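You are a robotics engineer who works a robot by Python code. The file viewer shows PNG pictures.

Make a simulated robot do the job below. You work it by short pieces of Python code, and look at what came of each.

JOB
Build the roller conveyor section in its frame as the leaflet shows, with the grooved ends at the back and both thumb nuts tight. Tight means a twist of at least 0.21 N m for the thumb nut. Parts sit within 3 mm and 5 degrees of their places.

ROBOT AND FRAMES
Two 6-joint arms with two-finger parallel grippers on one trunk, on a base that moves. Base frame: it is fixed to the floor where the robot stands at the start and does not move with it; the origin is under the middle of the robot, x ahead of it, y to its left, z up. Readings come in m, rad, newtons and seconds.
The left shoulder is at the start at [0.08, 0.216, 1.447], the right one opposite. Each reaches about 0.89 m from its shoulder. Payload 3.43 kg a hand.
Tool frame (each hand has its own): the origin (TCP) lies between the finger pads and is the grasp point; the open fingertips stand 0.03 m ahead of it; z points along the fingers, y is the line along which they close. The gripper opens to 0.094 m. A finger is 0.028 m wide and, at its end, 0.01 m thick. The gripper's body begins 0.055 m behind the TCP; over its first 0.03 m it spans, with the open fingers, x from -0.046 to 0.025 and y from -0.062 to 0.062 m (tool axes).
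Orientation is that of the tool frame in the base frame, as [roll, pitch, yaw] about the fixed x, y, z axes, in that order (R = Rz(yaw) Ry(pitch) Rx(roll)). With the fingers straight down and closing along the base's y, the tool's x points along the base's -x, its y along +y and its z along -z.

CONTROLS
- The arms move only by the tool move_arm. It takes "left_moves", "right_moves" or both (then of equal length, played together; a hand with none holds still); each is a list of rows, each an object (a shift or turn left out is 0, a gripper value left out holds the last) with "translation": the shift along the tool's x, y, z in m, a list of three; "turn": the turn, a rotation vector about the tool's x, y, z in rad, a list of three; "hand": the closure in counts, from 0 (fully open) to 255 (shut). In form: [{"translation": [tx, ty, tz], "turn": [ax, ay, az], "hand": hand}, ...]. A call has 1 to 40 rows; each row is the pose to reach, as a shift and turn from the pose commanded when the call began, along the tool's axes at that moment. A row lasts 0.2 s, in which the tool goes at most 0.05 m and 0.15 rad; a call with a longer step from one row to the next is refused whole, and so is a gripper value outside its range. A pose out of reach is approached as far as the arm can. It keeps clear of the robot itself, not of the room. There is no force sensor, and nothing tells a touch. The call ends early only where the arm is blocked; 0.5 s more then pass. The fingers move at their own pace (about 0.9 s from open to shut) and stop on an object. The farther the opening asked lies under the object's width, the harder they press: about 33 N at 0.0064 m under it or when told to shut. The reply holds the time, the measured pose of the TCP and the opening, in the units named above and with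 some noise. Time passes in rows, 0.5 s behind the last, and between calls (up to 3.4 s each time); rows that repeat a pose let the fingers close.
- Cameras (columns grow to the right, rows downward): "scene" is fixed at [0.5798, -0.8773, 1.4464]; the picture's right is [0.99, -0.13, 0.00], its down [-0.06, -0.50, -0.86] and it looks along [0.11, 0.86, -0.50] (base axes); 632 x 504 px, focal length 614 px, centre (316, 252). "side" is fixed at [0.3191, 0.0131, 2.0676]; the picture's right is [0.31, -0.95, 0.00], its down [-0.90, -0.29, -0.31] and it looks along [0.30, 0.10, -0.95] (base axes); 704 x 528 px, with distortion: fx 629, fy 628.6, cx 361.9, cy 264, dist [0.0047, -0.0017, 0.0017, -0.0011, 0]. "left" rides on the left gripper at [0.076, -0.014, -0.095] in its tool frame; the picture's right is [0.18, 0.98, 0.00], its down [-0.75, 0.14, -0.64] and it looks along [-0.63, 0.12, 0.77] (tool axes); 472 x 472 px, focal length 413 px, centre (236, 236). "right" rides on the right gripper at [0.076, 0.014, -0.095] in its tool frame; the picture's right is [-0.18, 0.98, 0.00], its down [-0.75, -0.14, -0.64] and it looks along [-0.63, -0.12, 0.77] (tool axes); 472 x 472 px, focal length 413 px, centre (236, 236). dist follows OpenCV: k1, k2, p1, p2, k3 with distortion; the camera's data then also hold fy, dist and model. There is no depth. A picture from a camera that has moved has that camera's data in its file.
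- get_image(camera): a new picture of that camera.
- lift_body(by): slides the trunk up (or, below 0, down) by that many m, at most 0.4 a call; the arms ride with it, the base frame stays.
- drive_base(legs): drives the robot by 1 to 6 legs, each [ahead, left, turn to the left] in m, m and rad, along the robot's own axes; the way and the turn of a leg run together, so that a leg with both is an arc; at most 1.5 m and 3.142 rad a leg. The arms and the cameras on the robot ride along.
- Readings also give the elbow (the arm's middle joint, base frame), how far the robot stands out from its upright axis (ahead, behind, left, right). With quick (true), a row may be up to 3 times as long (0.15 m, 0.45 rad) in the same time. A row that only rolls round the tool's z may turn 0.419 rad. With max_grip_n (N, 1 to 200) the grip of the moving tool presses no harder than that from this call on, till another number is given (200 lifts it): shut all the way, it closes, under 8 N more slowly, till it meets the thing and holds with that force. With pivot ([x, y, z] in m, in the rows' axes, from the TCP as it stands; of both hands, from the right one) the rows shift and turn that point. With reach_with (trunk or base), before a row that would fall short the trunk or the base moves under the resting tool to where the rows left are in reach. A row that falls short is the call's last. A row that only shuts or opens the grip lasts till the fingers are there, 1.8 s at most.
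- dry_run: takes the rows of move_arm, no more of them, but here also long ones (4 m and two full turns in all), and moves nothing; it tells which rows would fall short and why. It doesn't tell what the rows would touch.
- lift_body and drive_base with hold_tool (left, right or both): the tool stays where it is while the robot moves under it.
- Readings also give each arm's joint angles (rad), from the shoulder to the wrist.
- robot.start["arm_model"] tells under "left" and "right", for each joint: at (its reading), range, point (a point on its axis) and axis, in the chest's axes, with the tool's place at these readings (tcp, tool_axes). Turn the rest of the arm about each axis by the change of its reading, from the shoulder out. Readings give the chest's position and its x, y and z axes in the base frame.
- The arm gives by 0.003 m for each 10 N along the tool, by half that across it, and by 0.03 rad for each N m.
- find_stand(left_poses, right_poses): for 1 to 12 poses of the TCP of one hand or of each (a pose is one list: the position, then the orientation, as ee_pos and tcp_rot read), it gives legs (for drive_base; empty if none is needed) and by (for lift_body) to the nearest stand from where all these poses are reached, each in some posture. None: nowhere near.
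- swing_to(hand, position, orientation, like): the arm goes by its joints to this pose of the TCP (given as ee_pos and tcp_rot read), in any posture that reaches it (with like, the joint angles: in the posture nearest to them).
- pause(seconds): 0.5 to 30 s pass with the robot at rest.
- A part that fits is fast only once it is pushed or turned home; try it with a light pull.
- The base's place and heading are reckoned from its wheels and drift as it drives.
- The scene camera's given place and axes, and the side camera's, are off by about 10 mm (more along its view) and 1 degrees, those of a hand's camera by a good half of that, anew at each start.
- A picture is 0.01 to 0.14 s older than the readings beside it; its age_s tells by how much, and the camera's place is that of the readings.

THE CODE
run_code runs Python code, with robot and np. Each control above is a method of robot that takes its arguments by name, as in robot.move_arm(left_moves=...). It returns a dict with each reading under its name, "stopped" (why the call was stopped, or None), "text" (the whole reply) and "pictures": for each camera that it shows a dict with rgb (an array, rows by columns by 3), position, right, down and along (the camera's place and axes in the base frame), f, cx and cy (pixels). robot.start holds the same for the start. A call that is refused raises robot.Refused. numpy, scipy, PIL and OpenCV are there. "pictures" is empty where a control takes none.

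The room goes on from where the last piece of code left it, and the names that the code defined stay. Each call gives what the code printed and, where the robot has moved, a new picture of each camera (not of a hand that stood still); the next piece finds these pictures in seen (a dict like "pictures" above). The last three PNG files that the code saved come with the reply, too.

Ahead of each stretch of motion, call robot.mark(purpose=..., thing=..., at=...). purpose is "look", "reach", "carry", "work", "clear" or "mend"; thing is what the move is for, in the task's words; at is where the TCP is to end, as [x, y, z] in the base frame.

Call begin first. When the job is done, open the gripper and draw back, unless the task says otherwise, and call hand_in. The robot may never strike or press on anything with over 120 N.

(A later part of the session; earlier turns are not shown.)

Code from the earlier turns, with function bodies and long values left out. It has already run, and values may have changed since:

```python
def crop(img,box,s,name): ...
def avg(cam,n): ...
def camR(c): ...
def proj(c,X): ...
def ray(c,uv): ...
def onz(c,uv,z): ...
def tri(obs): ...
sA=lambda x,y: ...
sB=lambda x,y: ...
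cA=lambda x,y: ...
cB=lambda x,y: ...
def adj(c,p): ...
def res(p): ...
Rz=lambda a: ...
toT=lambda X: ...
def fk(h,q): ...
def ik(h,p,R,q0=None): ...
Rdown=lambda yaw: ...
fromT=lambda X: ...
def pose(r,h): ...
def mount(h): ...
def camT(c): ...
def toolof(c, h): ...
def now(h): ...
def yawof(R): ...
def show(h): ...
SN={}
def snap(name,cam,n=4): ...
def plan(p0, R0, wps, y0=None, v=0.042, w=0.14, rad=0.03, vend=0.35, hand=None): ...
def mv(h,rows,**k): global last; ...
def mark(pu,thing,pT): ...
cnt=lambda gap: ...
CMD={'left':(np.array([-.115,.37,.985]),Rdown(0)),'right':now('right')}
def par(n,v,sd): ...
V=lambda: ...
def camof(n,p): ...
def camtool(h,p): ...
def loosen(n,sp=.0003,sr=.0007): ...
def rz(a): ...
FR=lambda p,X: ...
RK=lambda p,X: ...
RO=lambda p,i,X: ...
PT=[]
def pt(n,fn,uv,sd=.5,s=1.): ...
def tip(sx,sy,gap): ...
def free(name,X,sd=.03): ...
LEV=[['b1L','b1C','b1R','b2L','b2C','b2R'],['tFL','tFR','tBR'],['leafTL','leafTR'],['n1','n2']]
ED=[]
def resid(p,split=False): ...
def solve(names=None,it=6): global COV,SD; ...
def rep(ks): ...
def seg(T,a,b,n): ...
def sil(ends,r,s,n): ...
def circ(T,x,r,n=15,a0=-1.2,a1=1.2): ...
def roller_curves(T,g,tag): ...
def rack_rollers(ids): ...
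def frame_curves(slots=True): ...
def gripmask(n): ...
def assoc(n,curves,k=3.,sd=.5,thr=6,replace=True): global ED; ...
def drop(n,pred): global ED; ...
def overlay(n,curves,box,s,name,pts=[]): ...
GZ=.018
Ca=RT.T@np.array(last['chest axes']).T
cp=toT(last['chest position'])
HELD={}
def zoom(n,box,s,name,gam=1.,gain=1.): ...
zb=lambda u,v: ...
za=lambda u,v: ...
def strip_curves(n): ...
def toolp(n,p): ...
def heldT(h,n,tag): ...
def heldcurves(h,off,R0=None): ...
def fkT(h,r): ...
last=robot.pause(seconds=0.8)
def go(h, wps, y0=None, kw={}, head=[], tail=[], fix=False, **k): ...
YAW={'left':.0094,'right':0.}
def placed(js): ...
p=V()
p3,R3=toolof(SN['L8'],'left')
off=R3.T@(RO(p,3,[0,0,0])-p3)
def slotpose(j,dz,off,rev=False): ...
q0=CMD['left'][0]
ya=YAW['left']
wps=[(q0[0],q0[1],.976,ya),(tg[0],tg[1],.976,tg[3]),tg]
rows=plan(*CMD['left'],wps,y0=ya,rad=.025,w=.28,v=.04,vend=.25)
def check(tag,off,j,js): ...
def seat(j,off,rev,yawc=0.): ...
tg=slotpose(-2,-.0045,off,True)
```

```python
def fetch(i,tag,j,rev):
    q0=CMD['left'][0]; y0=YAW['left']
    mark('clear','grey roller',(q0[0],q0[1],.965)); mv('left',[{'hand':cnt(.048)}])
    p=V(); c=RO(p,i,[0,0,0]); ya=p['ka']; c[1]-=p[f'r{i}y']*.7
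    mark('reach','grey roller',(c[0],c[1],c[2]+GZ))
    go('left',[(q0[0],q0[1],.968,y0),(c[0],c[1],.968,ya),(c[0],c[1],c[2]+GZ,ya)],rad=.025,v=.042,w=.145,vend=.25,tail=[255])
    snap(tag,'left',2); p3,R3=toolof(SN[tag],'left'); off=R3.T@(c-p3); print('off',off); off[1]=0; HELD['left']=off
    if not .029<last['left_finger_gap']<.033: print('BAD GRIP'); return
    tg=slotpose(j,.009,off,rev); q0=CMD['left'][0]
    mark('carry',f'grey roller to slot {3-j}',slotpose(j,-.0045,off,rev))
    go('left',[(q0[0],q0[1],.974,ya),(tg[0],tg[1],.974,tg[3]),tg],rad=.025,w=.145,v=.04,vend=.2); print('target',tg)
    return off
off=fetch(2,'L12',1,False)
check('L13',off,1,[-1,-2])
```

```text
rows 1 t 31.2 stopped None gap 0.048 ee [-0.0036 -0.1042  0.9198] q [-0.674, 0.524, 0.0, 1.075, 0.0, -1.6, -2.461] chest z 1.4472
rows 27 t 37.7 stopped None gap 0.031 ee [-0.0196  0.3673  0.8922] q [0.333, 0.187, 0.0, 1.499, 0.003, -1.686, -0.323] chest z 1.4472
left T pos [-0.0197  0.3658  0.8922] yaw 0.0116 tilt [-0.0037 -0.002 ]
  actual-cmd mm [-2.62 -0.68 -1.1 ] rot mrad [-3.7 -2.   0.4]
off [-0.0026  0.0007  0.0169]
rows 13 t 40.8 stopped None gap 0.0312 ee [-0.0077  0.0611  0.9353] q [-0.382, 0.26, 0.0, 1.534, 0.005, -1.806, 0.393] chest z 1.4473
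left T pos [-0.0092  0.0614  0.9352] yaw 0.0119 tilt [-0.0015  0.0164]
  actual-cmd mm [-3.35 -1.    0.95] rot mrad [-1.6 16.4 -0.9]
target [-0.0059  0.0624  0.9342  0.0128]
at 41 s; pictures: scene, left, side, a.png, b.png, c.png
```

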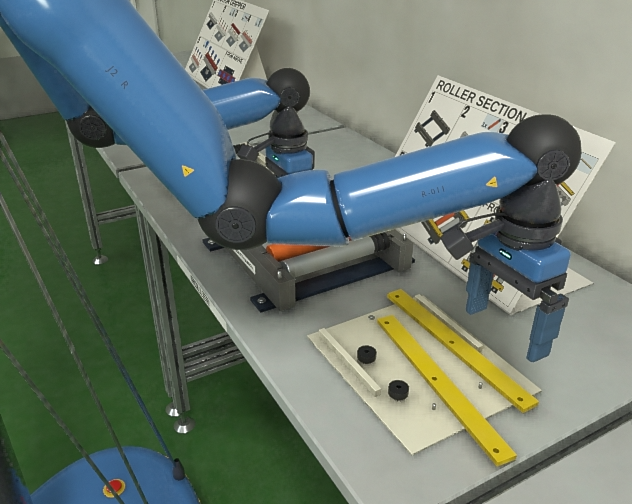

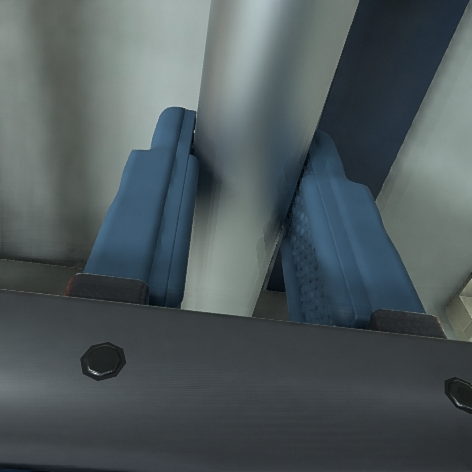

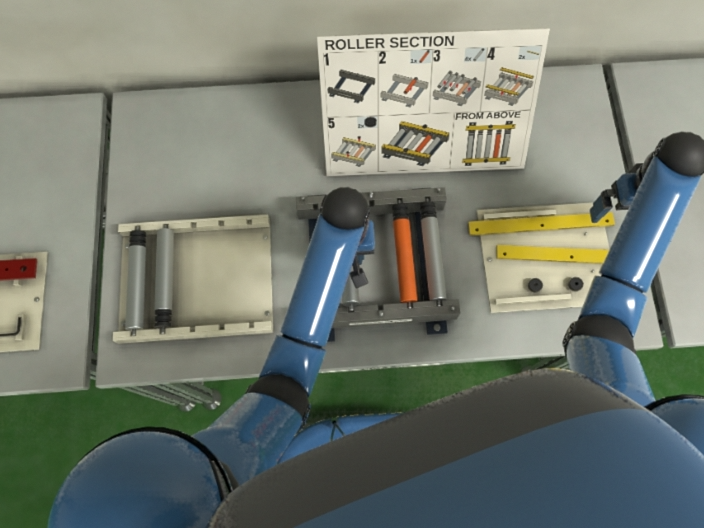

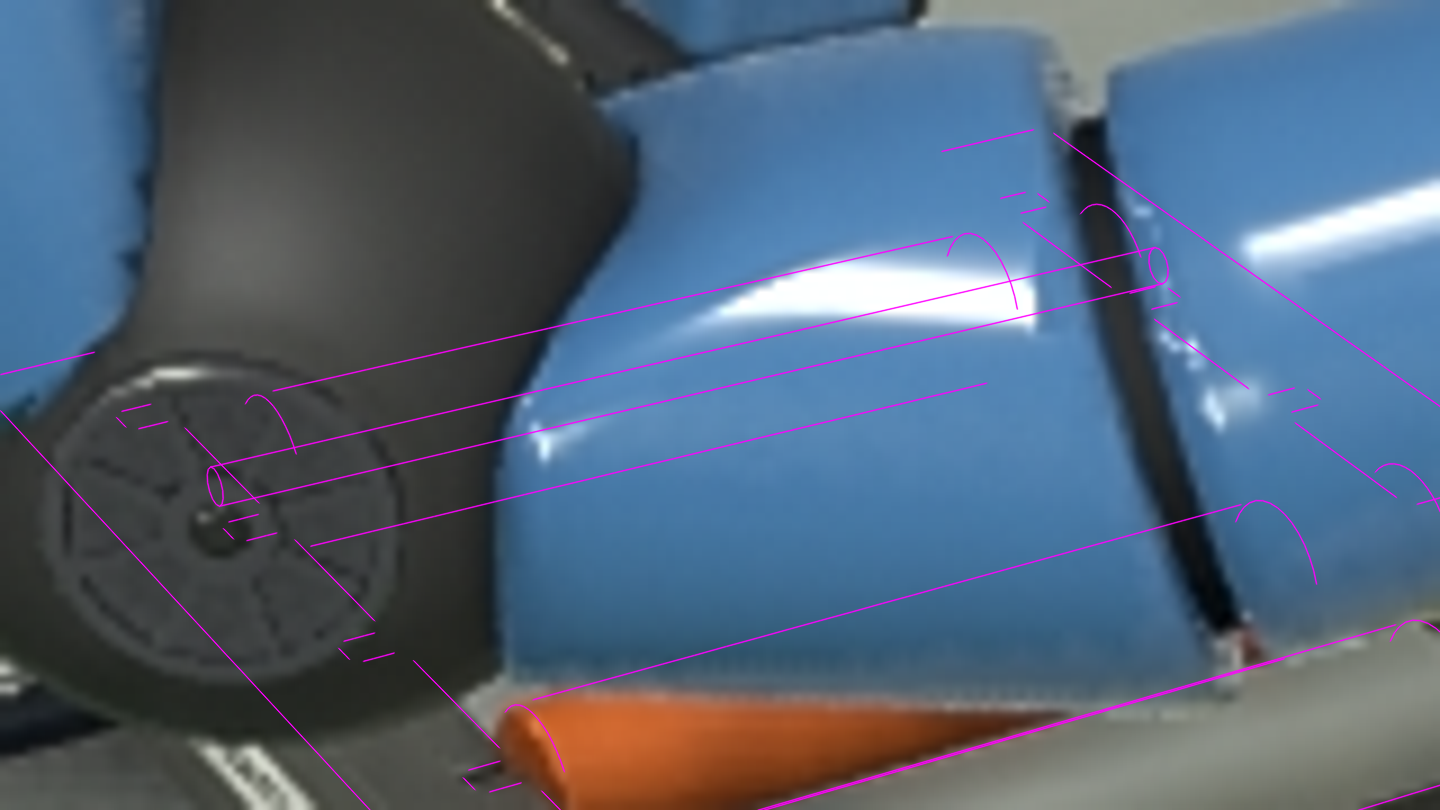

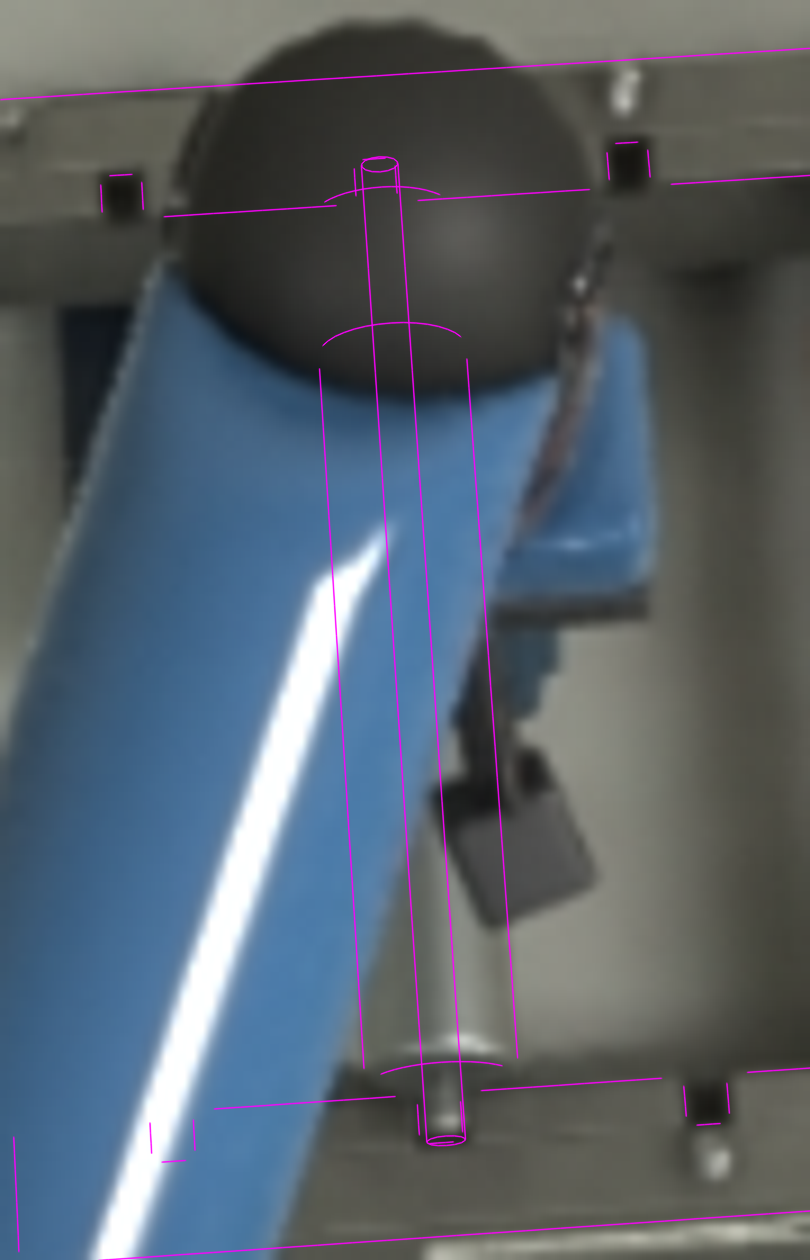

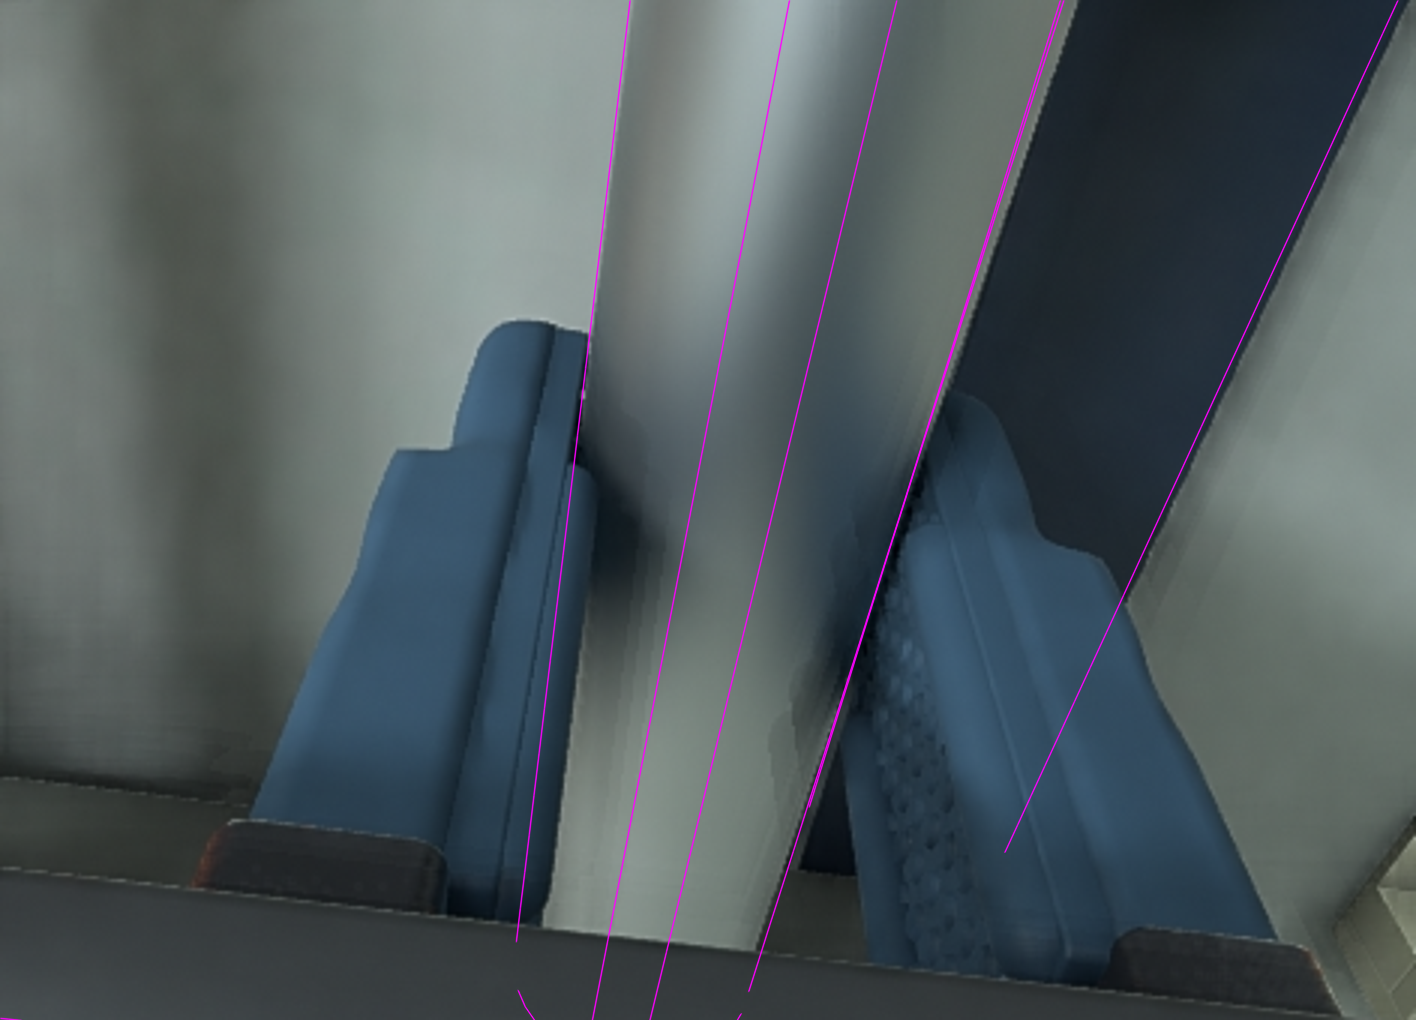

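```python
def subfit(names,snaps,it=4):
    global PT,ED,LEV
    keep=(PT,ED,LEV); PT=[e for e in PT if e[0] in snaps]; ED=[e for e in ED if e[0] in snaps]; LEV=[]
    try: solve(names,it)
    finally: PT,ED,LEV=keep
BLK=[[[60,280],[130,140],[160,100],[198,105],[202,310]],[[284,320],[289,230],[311,128],[335,128],[445,330]]]
def inhand(n):
    tag='g'+n; par(tag+'hz',.017,.005); par(tag+'hp',0,.08); SN[n]['block']=BLK
    cs=[c for c in roller_curves(heldT('left',n,tag),1,'h') if 'sil' in c[0]]
    for k in (7,4,2): assoc(n,cs,k,thr=3); subfit([tag+'hz',tag+'hp'],[n])
    rep([tag+'hz',tag+'hp']); return cs,tag
for n in ('L8','L9','L11','L12','L13'): cs,tag=inhand(n)
overlay('L13',cs+strip_curves('L13'),(0,0,472,340),3,'c.png')
p=V(); T=heldT('left','L13',tag)
def fullheld(T,dx):
    T2=lambda p,X:T(p,np.array(X,float)+[dx,0,0]); cs=roller_curves(T2,1,'h')
    for s in (1,-1): cs.append((f'ax{s}',sil(lambda p:T2(p,[[-.1105,0,0],[.1105,0,0]]),lambda p:.004,s,10))); cs.append((f'axe{s}',circ(T2,lambda p,s=s:s*.1105,lambda p:.004,a0=-3.14,a1=3.14)))
    return cs
for x in (-.1105,0,.1105): print((T(p,[x-off[0],0,0])-FR(p,[0,.056,0]))@rz(p['fa']))
overlay('S5',fullheld(T,-off[0])+frame_curves(),(330,280,380,325),20,'a.png'); zoom('S5',(330,280,380,325),20,'b.png',.8,1.3)
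```

```text
rms 1.129606273446805 n 15 >3: 1
rms 0.29047182499242397 n 13 >3: 0
rms 0.2923419182492289 n 13 >3: 0
gL8hz 15.64(0.27)  gL8hp -4.45(7.51)
rms 1.368662177139225 n 15 >3: 1
rms 1.206658782646604 n 14 >3: 1
rms 0.27912756713006026 n 14 >3: 0
gL9hz 15.58(0.27)  gL9hp -2.57(7.73)
rms 1.7205862012819961 n 15 >3: 2
rms 1.1683880710829424 n 14 >3: 1
rms 0.31947968815562267 n 13 >3: 0
gL11hz 15.54(0.27)  gL11hp -1.15(7.49)
rms 1.4732757855824639 n 15 >3: 1
rms 0.6878862592713125 n 15 >3: 0
rms 0.6888996691950936 n 15 >3: 0
gL12hz 16.38(0.27)  gL12hp 6.74(8.10)
rms 1.5899346163484784 n 13 >3: 1
rms 1.6929703559511597 n 15 >3: 1
rms 1.292686630630882 n 15 >3: 0
gL13hz 16.41(0.26)  gL13hp 59.85(6.99)
[-0.1138 -0.0009  0.0187]
[-0.0036 -0.001   0.0103]
[ 0.1065 -0.0011  0.0018]
at 41 s; pictures: c.png, a.png, b.png
```

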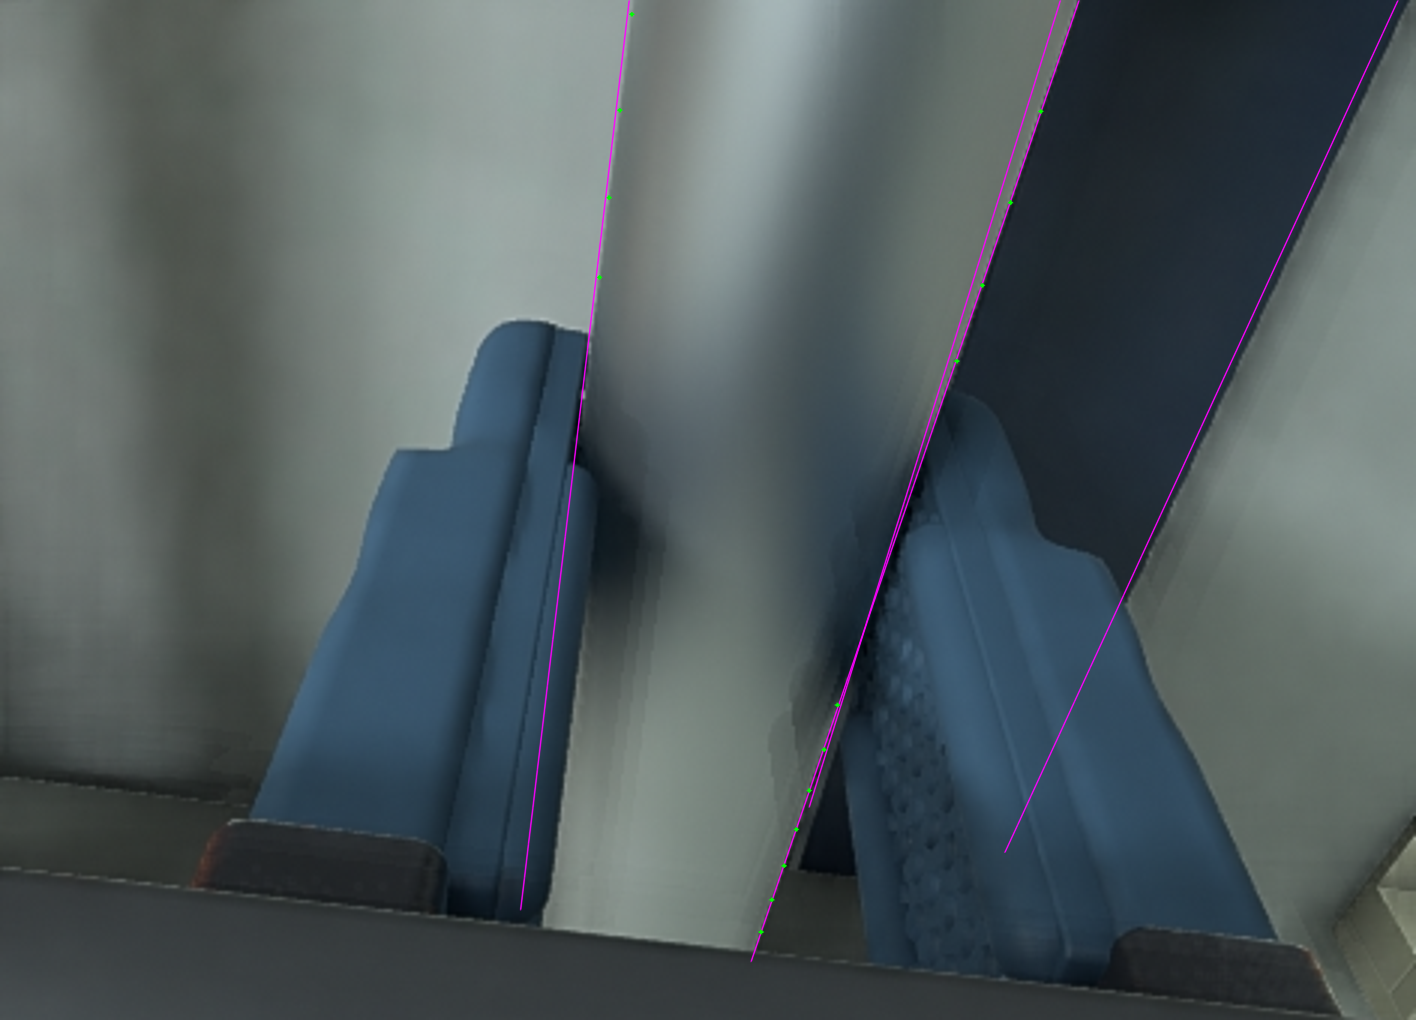

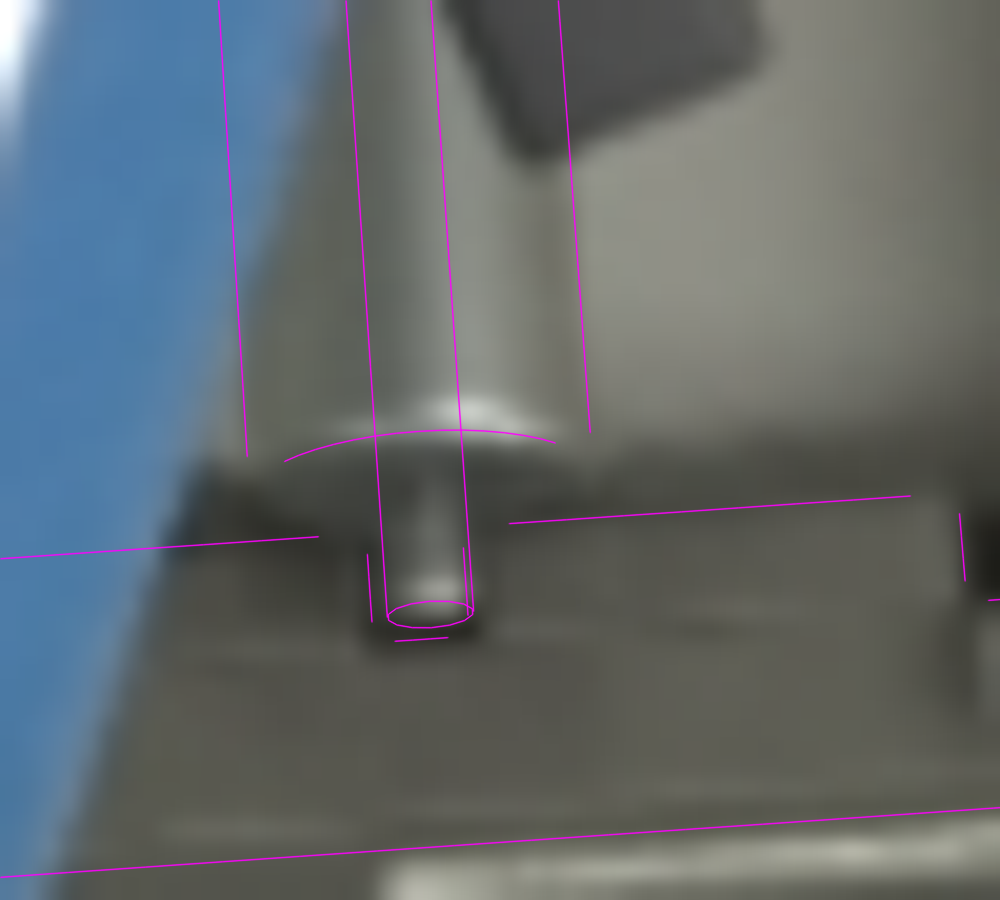

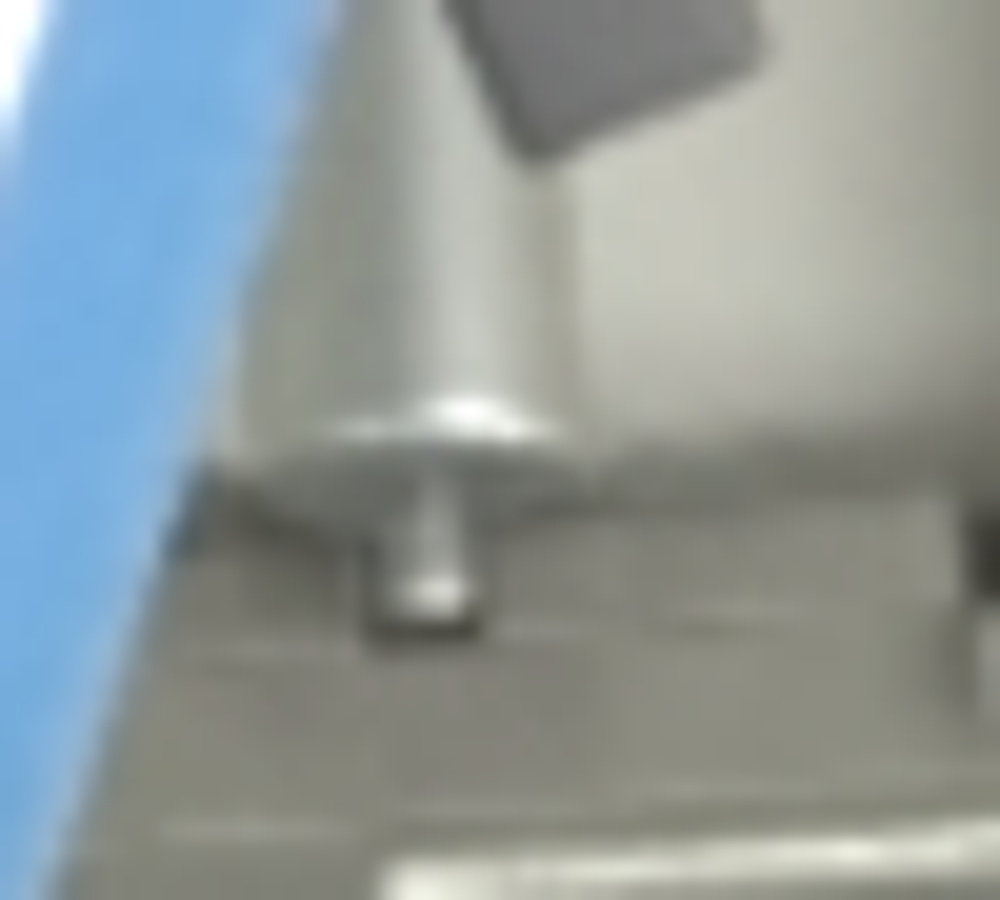

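```python
q0=CMD['left'][0]; mark('mend','grey roller off the rail edge',(q0[0]+.001,q0[1],q0[2]+.005))
go('left',[(q0[0]+.001,q0[1],q0[2]+.005,YAW['left'])],v=.004)
def state(n,j,off,box=None):
    snap(n,'left',3); cs,tag=inhand(n); p=V(); T=heldT('left',n,tag)
    for x in (-.1105,0,.1105): print('axis pt',np.round((T(p,[x-off[0],0,0])-FR(p,[0,j*.056,0]))@rz(p['fa'])*1e3,1))
    S5,_=avg('side',4); SN['S5']=dict(camT(S5),cam='side'); u=proj(camof('S5',p),FR(p,[-.1,j*.056,0]))[0].astype(int)
    overlay('S5',fullheld(T,-off[0])+frame_curves(),(u[0]-25,u[1]-25,u[0]+25,u[1]+20),18,'a.png'); overlay(n,cs+strip_curves(n)+placed(DONE),(0,0,472,340),2.6,'c.png')
DONE=[-1,-2]
state('L14',1,off)
```

```text
rows 3 t 41.5 stopped None gap 0.0314 ee [-0.0072  0.0613  0.9378] q [-0.382, 0.257, 0.0, 1.546, 0.0, -1.805, 0.393] chest z 1.4473
left T pos [-0.0074  0.061   0.9377] yaw 0.0133 tilt [0.0008 0.0014]
  actual-cmd mm [-2.49 -1.39 -1.49] rot mrad [0.8 1.4 0.6]
rms 1.1458799737808012 n 13 >3: 0
rms 1.4633235929012753 n 13 >3: 0
rms 1.4718655291236231 n 13 >3: 0
gL14hz 16.23(0.28)  gL14hp 57.52(6.88)
axis pt [-111.8   -1.4   19.5]
axis pt [-1.5 -1.4 13. ]
axis pt [108.8  -1.3   6.5]
at 42 s; pictures: scene, side, a.png, c.png
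```

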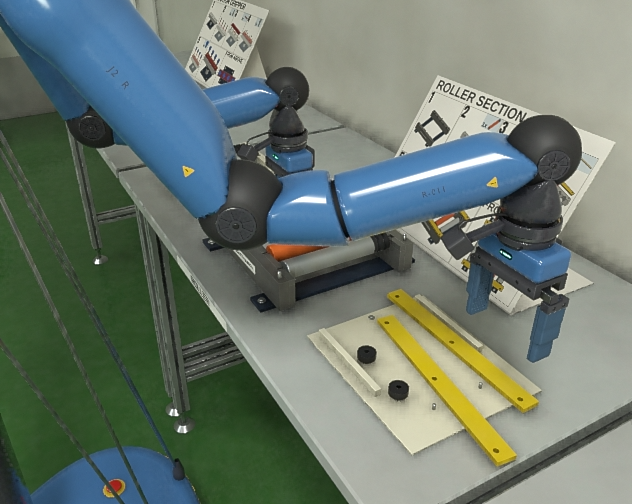

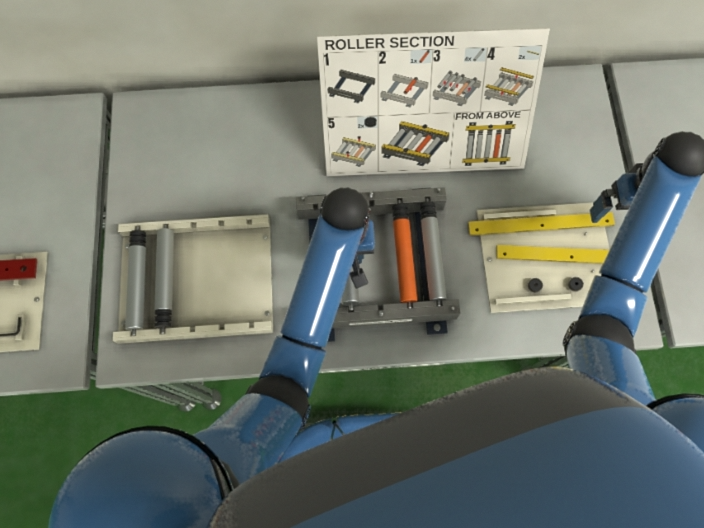

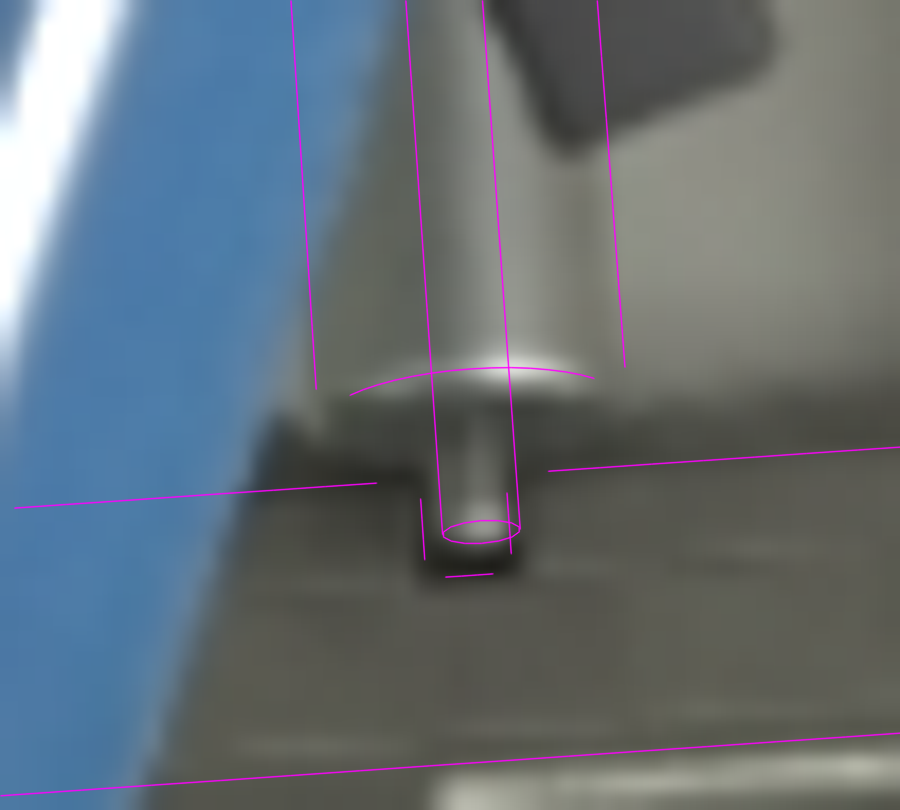

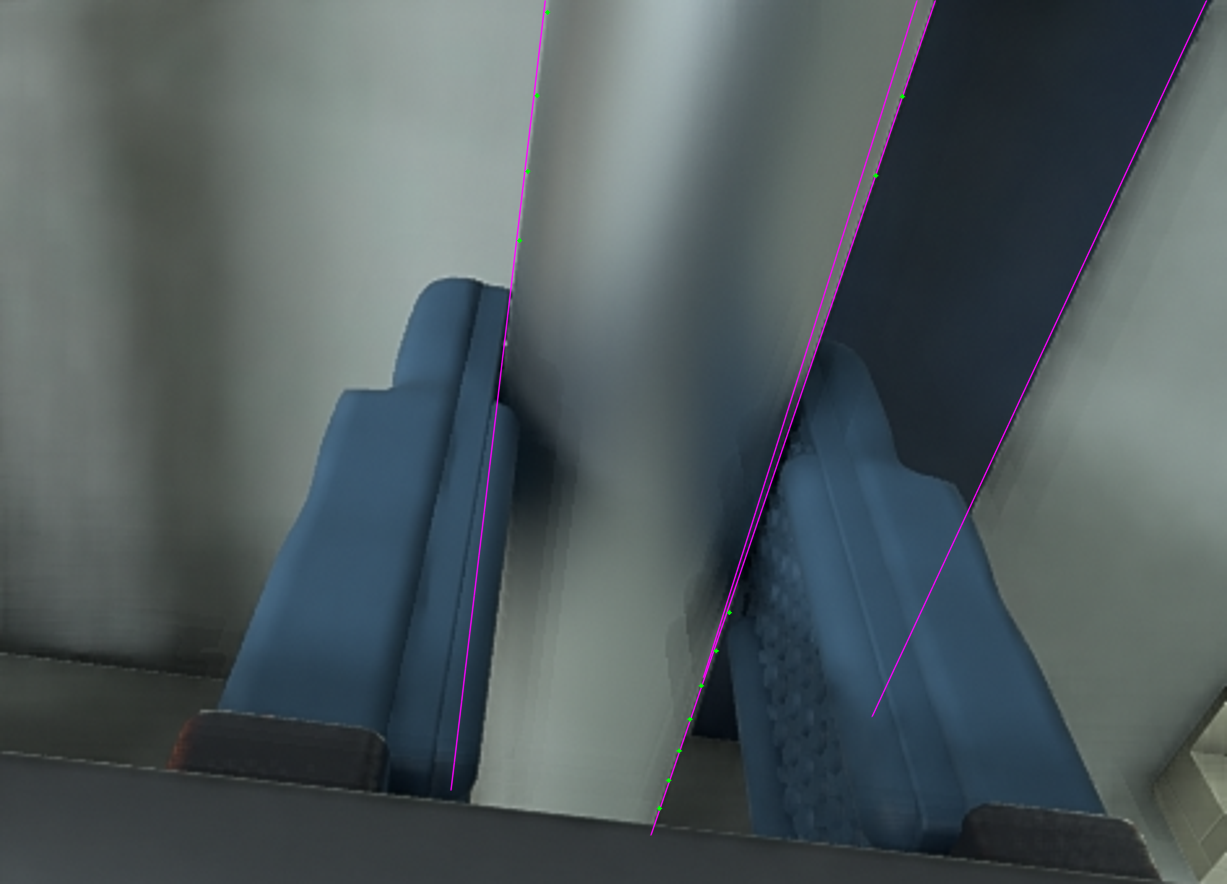

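```python
off[2]=.0163
mark('carry','grey roller to slot 2',slotpose(1,-.0045,off))
tg=slotpose(1,.004,off); tg[0]+=.0003; tg[1]-=.0006
go('left',[tg+[0,0,.008,0],tg],v=.003,rad=.001,fix=True)
state('L15',1,off)
```

```text
rows 5 t 43.3 stopped None gap 0.0314 ee [-0.005   0.0631  0.9308] q [-0.375, 0.255, 0.0, 1.524, 0.0, -1.778, 0.38] chest z 1.4473
left T pos [-0.0061  0.0656  0.9301] yaw 0.0093 tilt [0.0001 0.0026]
  actual-cmd mm [-0.48  3.79  1.51] rot mrad [ 0.1  2.6 -3.4]
rms 1.1453558870250233 n 13 >3: 0
rms 1.3682442598056006 n 15 >3: 0
rms 1.3810195586405 n 15 >3: 0
gL15hz 16.35(0.27)  gL15hp 58.74(7.03)
axis pt [-110.5    3.5   12.1]
axis pt [-0.2  3.2  5.3]
axis pt [110.1   2.8  -1.5]
at 43 s; pictures: scene, left, side, a.png, c.png
```

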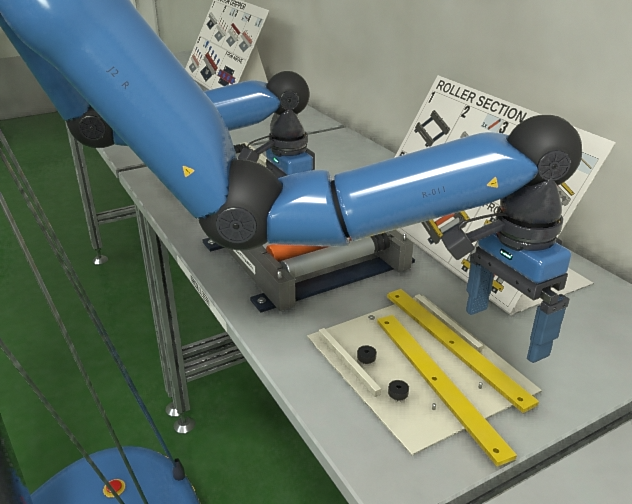

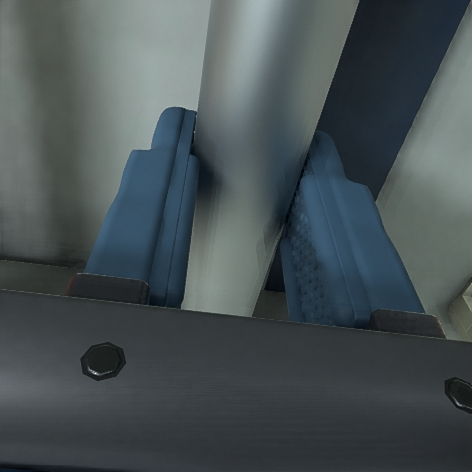

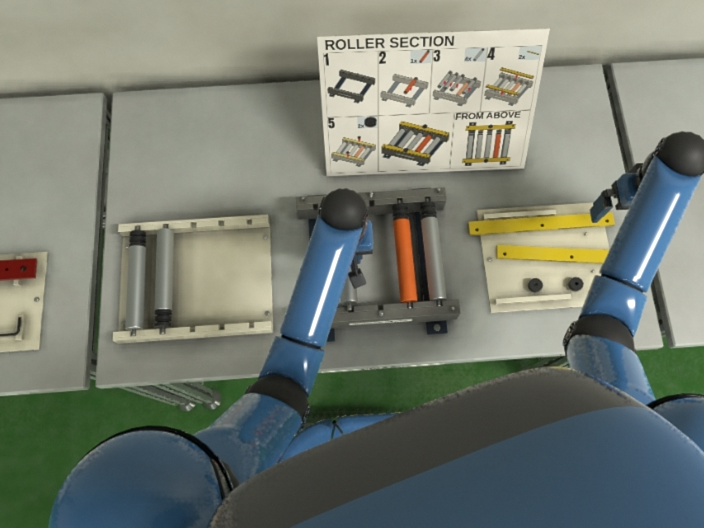

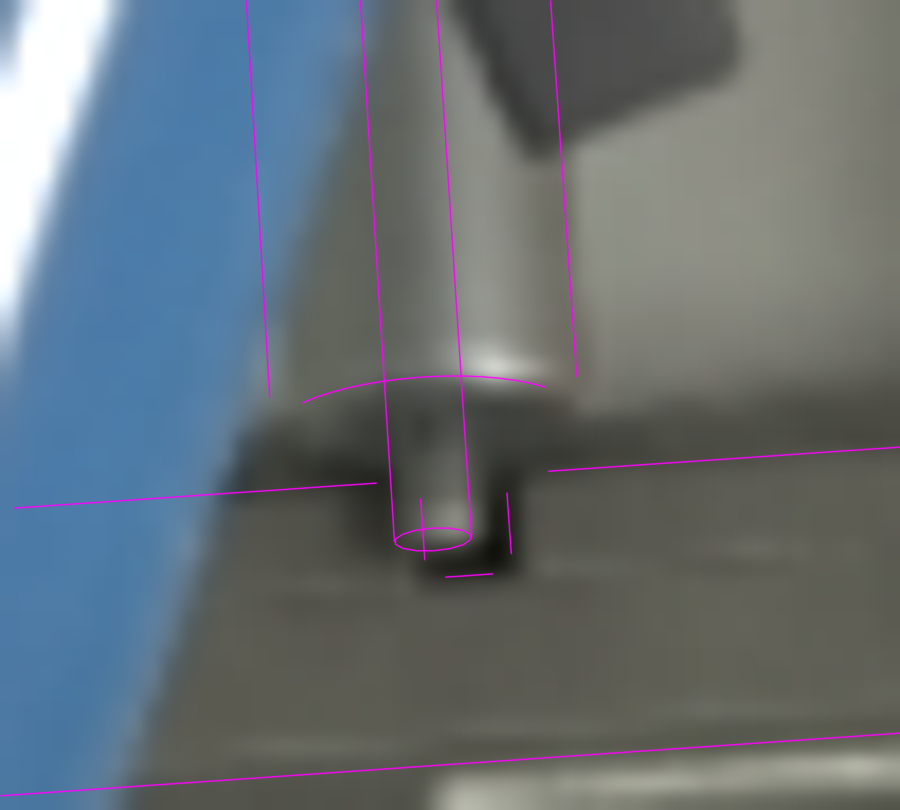

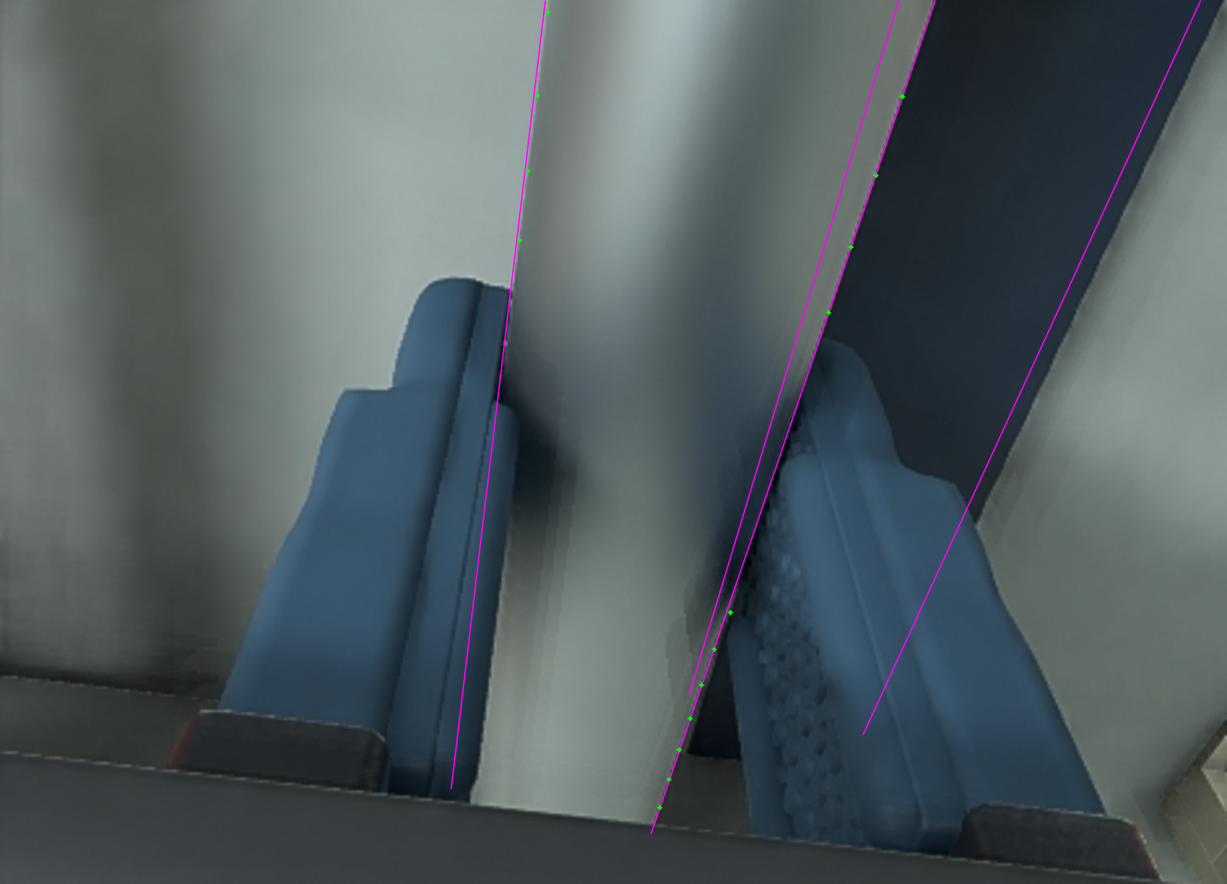

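```python
q0=CMD['left'][0]; ya=YAW['left']
go('left',[(q0[0]-.0005,q0[1]-.0014,q0[2]-.002,ya),(q0[0]-.0008,q0[1]-.0014,q0[2]-.0095,ya)],v=.003,rad=.001)
state('L16',1,off)
D=[([0.988,0.48,0,1.398,0,-1.878,-0.988],(-.1399,.6573,.9974),(-.1389,.657,.9985)),
([0.436,-0.01,0,2.026,0,-2.011,-0.436],(-.1149,.3699,.9828),(-.1145,.3707,.9824)),
([0.051,0.188,0,1.768,-.002,-1.957,-0.049],(-.0096,.25,.9774),(-.0088,.2476,.9768)),
([0.063,0.133,0,1.578,-.003,-1.712,-0.059],(-.0162,.2539,.8936),(-.0179,.2531,.8955)),
([-0.522,0.152,0,1.81,-.002,-1.963,0.524],(-.0738,.0293,.9749),(-.0736,.0292,.9752)),
([-0.593,0.419,0,1.304,-.002,-1.719,0.604],(-.0044,-.0529,.937),(-.0048,-.0528,.937)),
([-0.585,0.417,0,1.295,-.002,-1.709,0.595],(-.0015,-.0477,.9325),(-.0023,-.0489,.9326)),
([-0.583,0.41,0,1.279,.005,-1.686,0.59],(-.0039,-.0487,.9247),(-.0041,-.049,.924)),
([0.204,0.155,0,1.541,.003,-1.698,-0.197],(-.0171,.3099,.8925),(-.0171,.3088,.8921)),
([0.204,0.155,0,1.539,.003,-1.695,-0.199],(-.0162,.3091,.8915),(-.0162,.3094,.8908)),
([-0.677,0.538,0,1.108,-.002,-1.648,-2.449],(-.0008,-.1074,.9369),(-.0003,-.1083,.9356)),
([-0.668,0.531,0,1.101,-.002,-1.635,-2.466],(-.0013,-.1029,.9301),(-.0003,-.1028,.9304)),
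([-0.672,0.529,0,1.073,-.002,-1.602,-2.461],(-.0023,-.1047,.9197),(-.0013,-.1043,.9197)),
([0.333,0.187,0,1.499,.003,-1.686,-0.323],(-.0196,.3673,.8922),(-.0197,.3658,.8922)),
([-0.382,0.26,0,1.534,.005,-1.806,0.393],(-.0077,.0611,.9353),(-.0092,.0614,.9352)),
([-0.382,0.257,0,1.546,0,-1.805,0.393],(-.0072,.0613,.9378),(-.0074,.061,.9377)),
([-0.375,0.255,0,1.524,0,-1.778,0.38],(-.005,.0631,.9308),(-.0061,.0656,.9301))]
E=[]
for q,ee,cm in D:
    pf=Ca@fk('left',q)[0]+cp; E.append(np.r_[ee-pf,cm-pf]*1e3); print(pf,np.round(E[-1],1))
E=np.array(E); print(E.mean(0),E.std(0)); print([np.corrcoef(E[:,i],E[:,i+3])[0,1] for i in range(3)])
```

```text
rows 5 t 44.6 stopped None gap 0.0314 ee [-0.0065  0.0629  0.9222] q [-0.382, 0.246, 0.0, 1.513, -0.005, -1.745, 0.391] chest z 1.4473
left T pos [-0.0068  0.0631  0.9206] yaw 0.0135 tilt [-0.0005 -0.013 ]
  actual-cmd mm [-0.43  2.76  1.49] rot mrad [ -0.5 -13.    0.7]
rms 1.2796568116940448 n 14 >3: 1
rms 1.150957333575432 n 15 >3: 0
rms 1.1506479704279113 n 15 >3: 0
gL16hz 16.25(0.26)  gL16hp 33.52(7.35)
axis pt [-111.2    0.7   -1.7]
axis pt [-0.7  0.8 -4. ]
axis pt [109.8   0.8  -6.3]
[-0.1392  0.6569  0.9974] [-0.7  0.4 -0.   0.3  0.1  1.1]
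[-0.1162  0.37    0.9817] [ 1.3 -0.1  1.1  1.7  0.7  0.7]
[-0.01    0.2493  0.9771] [ 0.4  0.7  0.3  1.2 -1.7 -0.3]
[-0.0182  0.2539  0.8946] [ 2.  -0.  -1.   0.3 -0.8  0.9]
[-0.0751  0.0292  0.9754] [ 1.3  0.1 -0.5  1.5  0.  -0.2]
[-0.0048 -0.0521  0.9368] [ 0.4 -0.8  0.2  0.  -0.7  0.2]
[-0.0032 -0.0484  0.9329] [ 1.7  0.7 -0.4  0.9 -0.5 -0.3]
[-0.0052 -0.0476  0.9243] [ 1.3 -1.1  0.4  1.1 -1.4 -0.3]
[-0.0182  0.3107  0.8917] [ 1.1 -0.8  0.8  1.1 -1.9  0.4]
[-0.018   0.3107  0.8911] [ 1.8 -1.6  0.4  1.8 -1.3 -0.3]
[-0.0024 -0.1079  0.9359] [ 1.6  0.5  1.   2.1 -0.4 -0.3]
[-0.0014 -0.1026  0.9299] [ 0.1 -0.3  0.2  1.1 -0.2  0.5]
[-0.0032 -0.1039  0.9199] [ 0.9 -0.8 -0.2  1.9 -0.4 -0.2]
[-0.0213  0.3657  0.8917] [1.7 1.6 0.5 1.6 0.1 0.5]
[-0.0092  0.0613  0.9347] [ 1.5 -0.2  0.6  0.   0.1  0.5]
[-0.0082  0.062   0.9371] [ 1.  -0.7  0.7  0.8 -1.   0.6]
[-0.0064  0.0646  0.9293] [ 1.4 -1.5  1.5  0.3  1.   0.8]
[ 1.104  -0.2303  0.3304  1.0392 -0.4891  0.2539] [0.6809 0.8309 0.6126 0.652  0.7794 0.4787]
[np.float64(0.25498628042487703), np.float64(0.16179526096698724), np.float64(0.1507816546143215)]
at 45 s; pictures: scene, left, side, a.png, c.png
```

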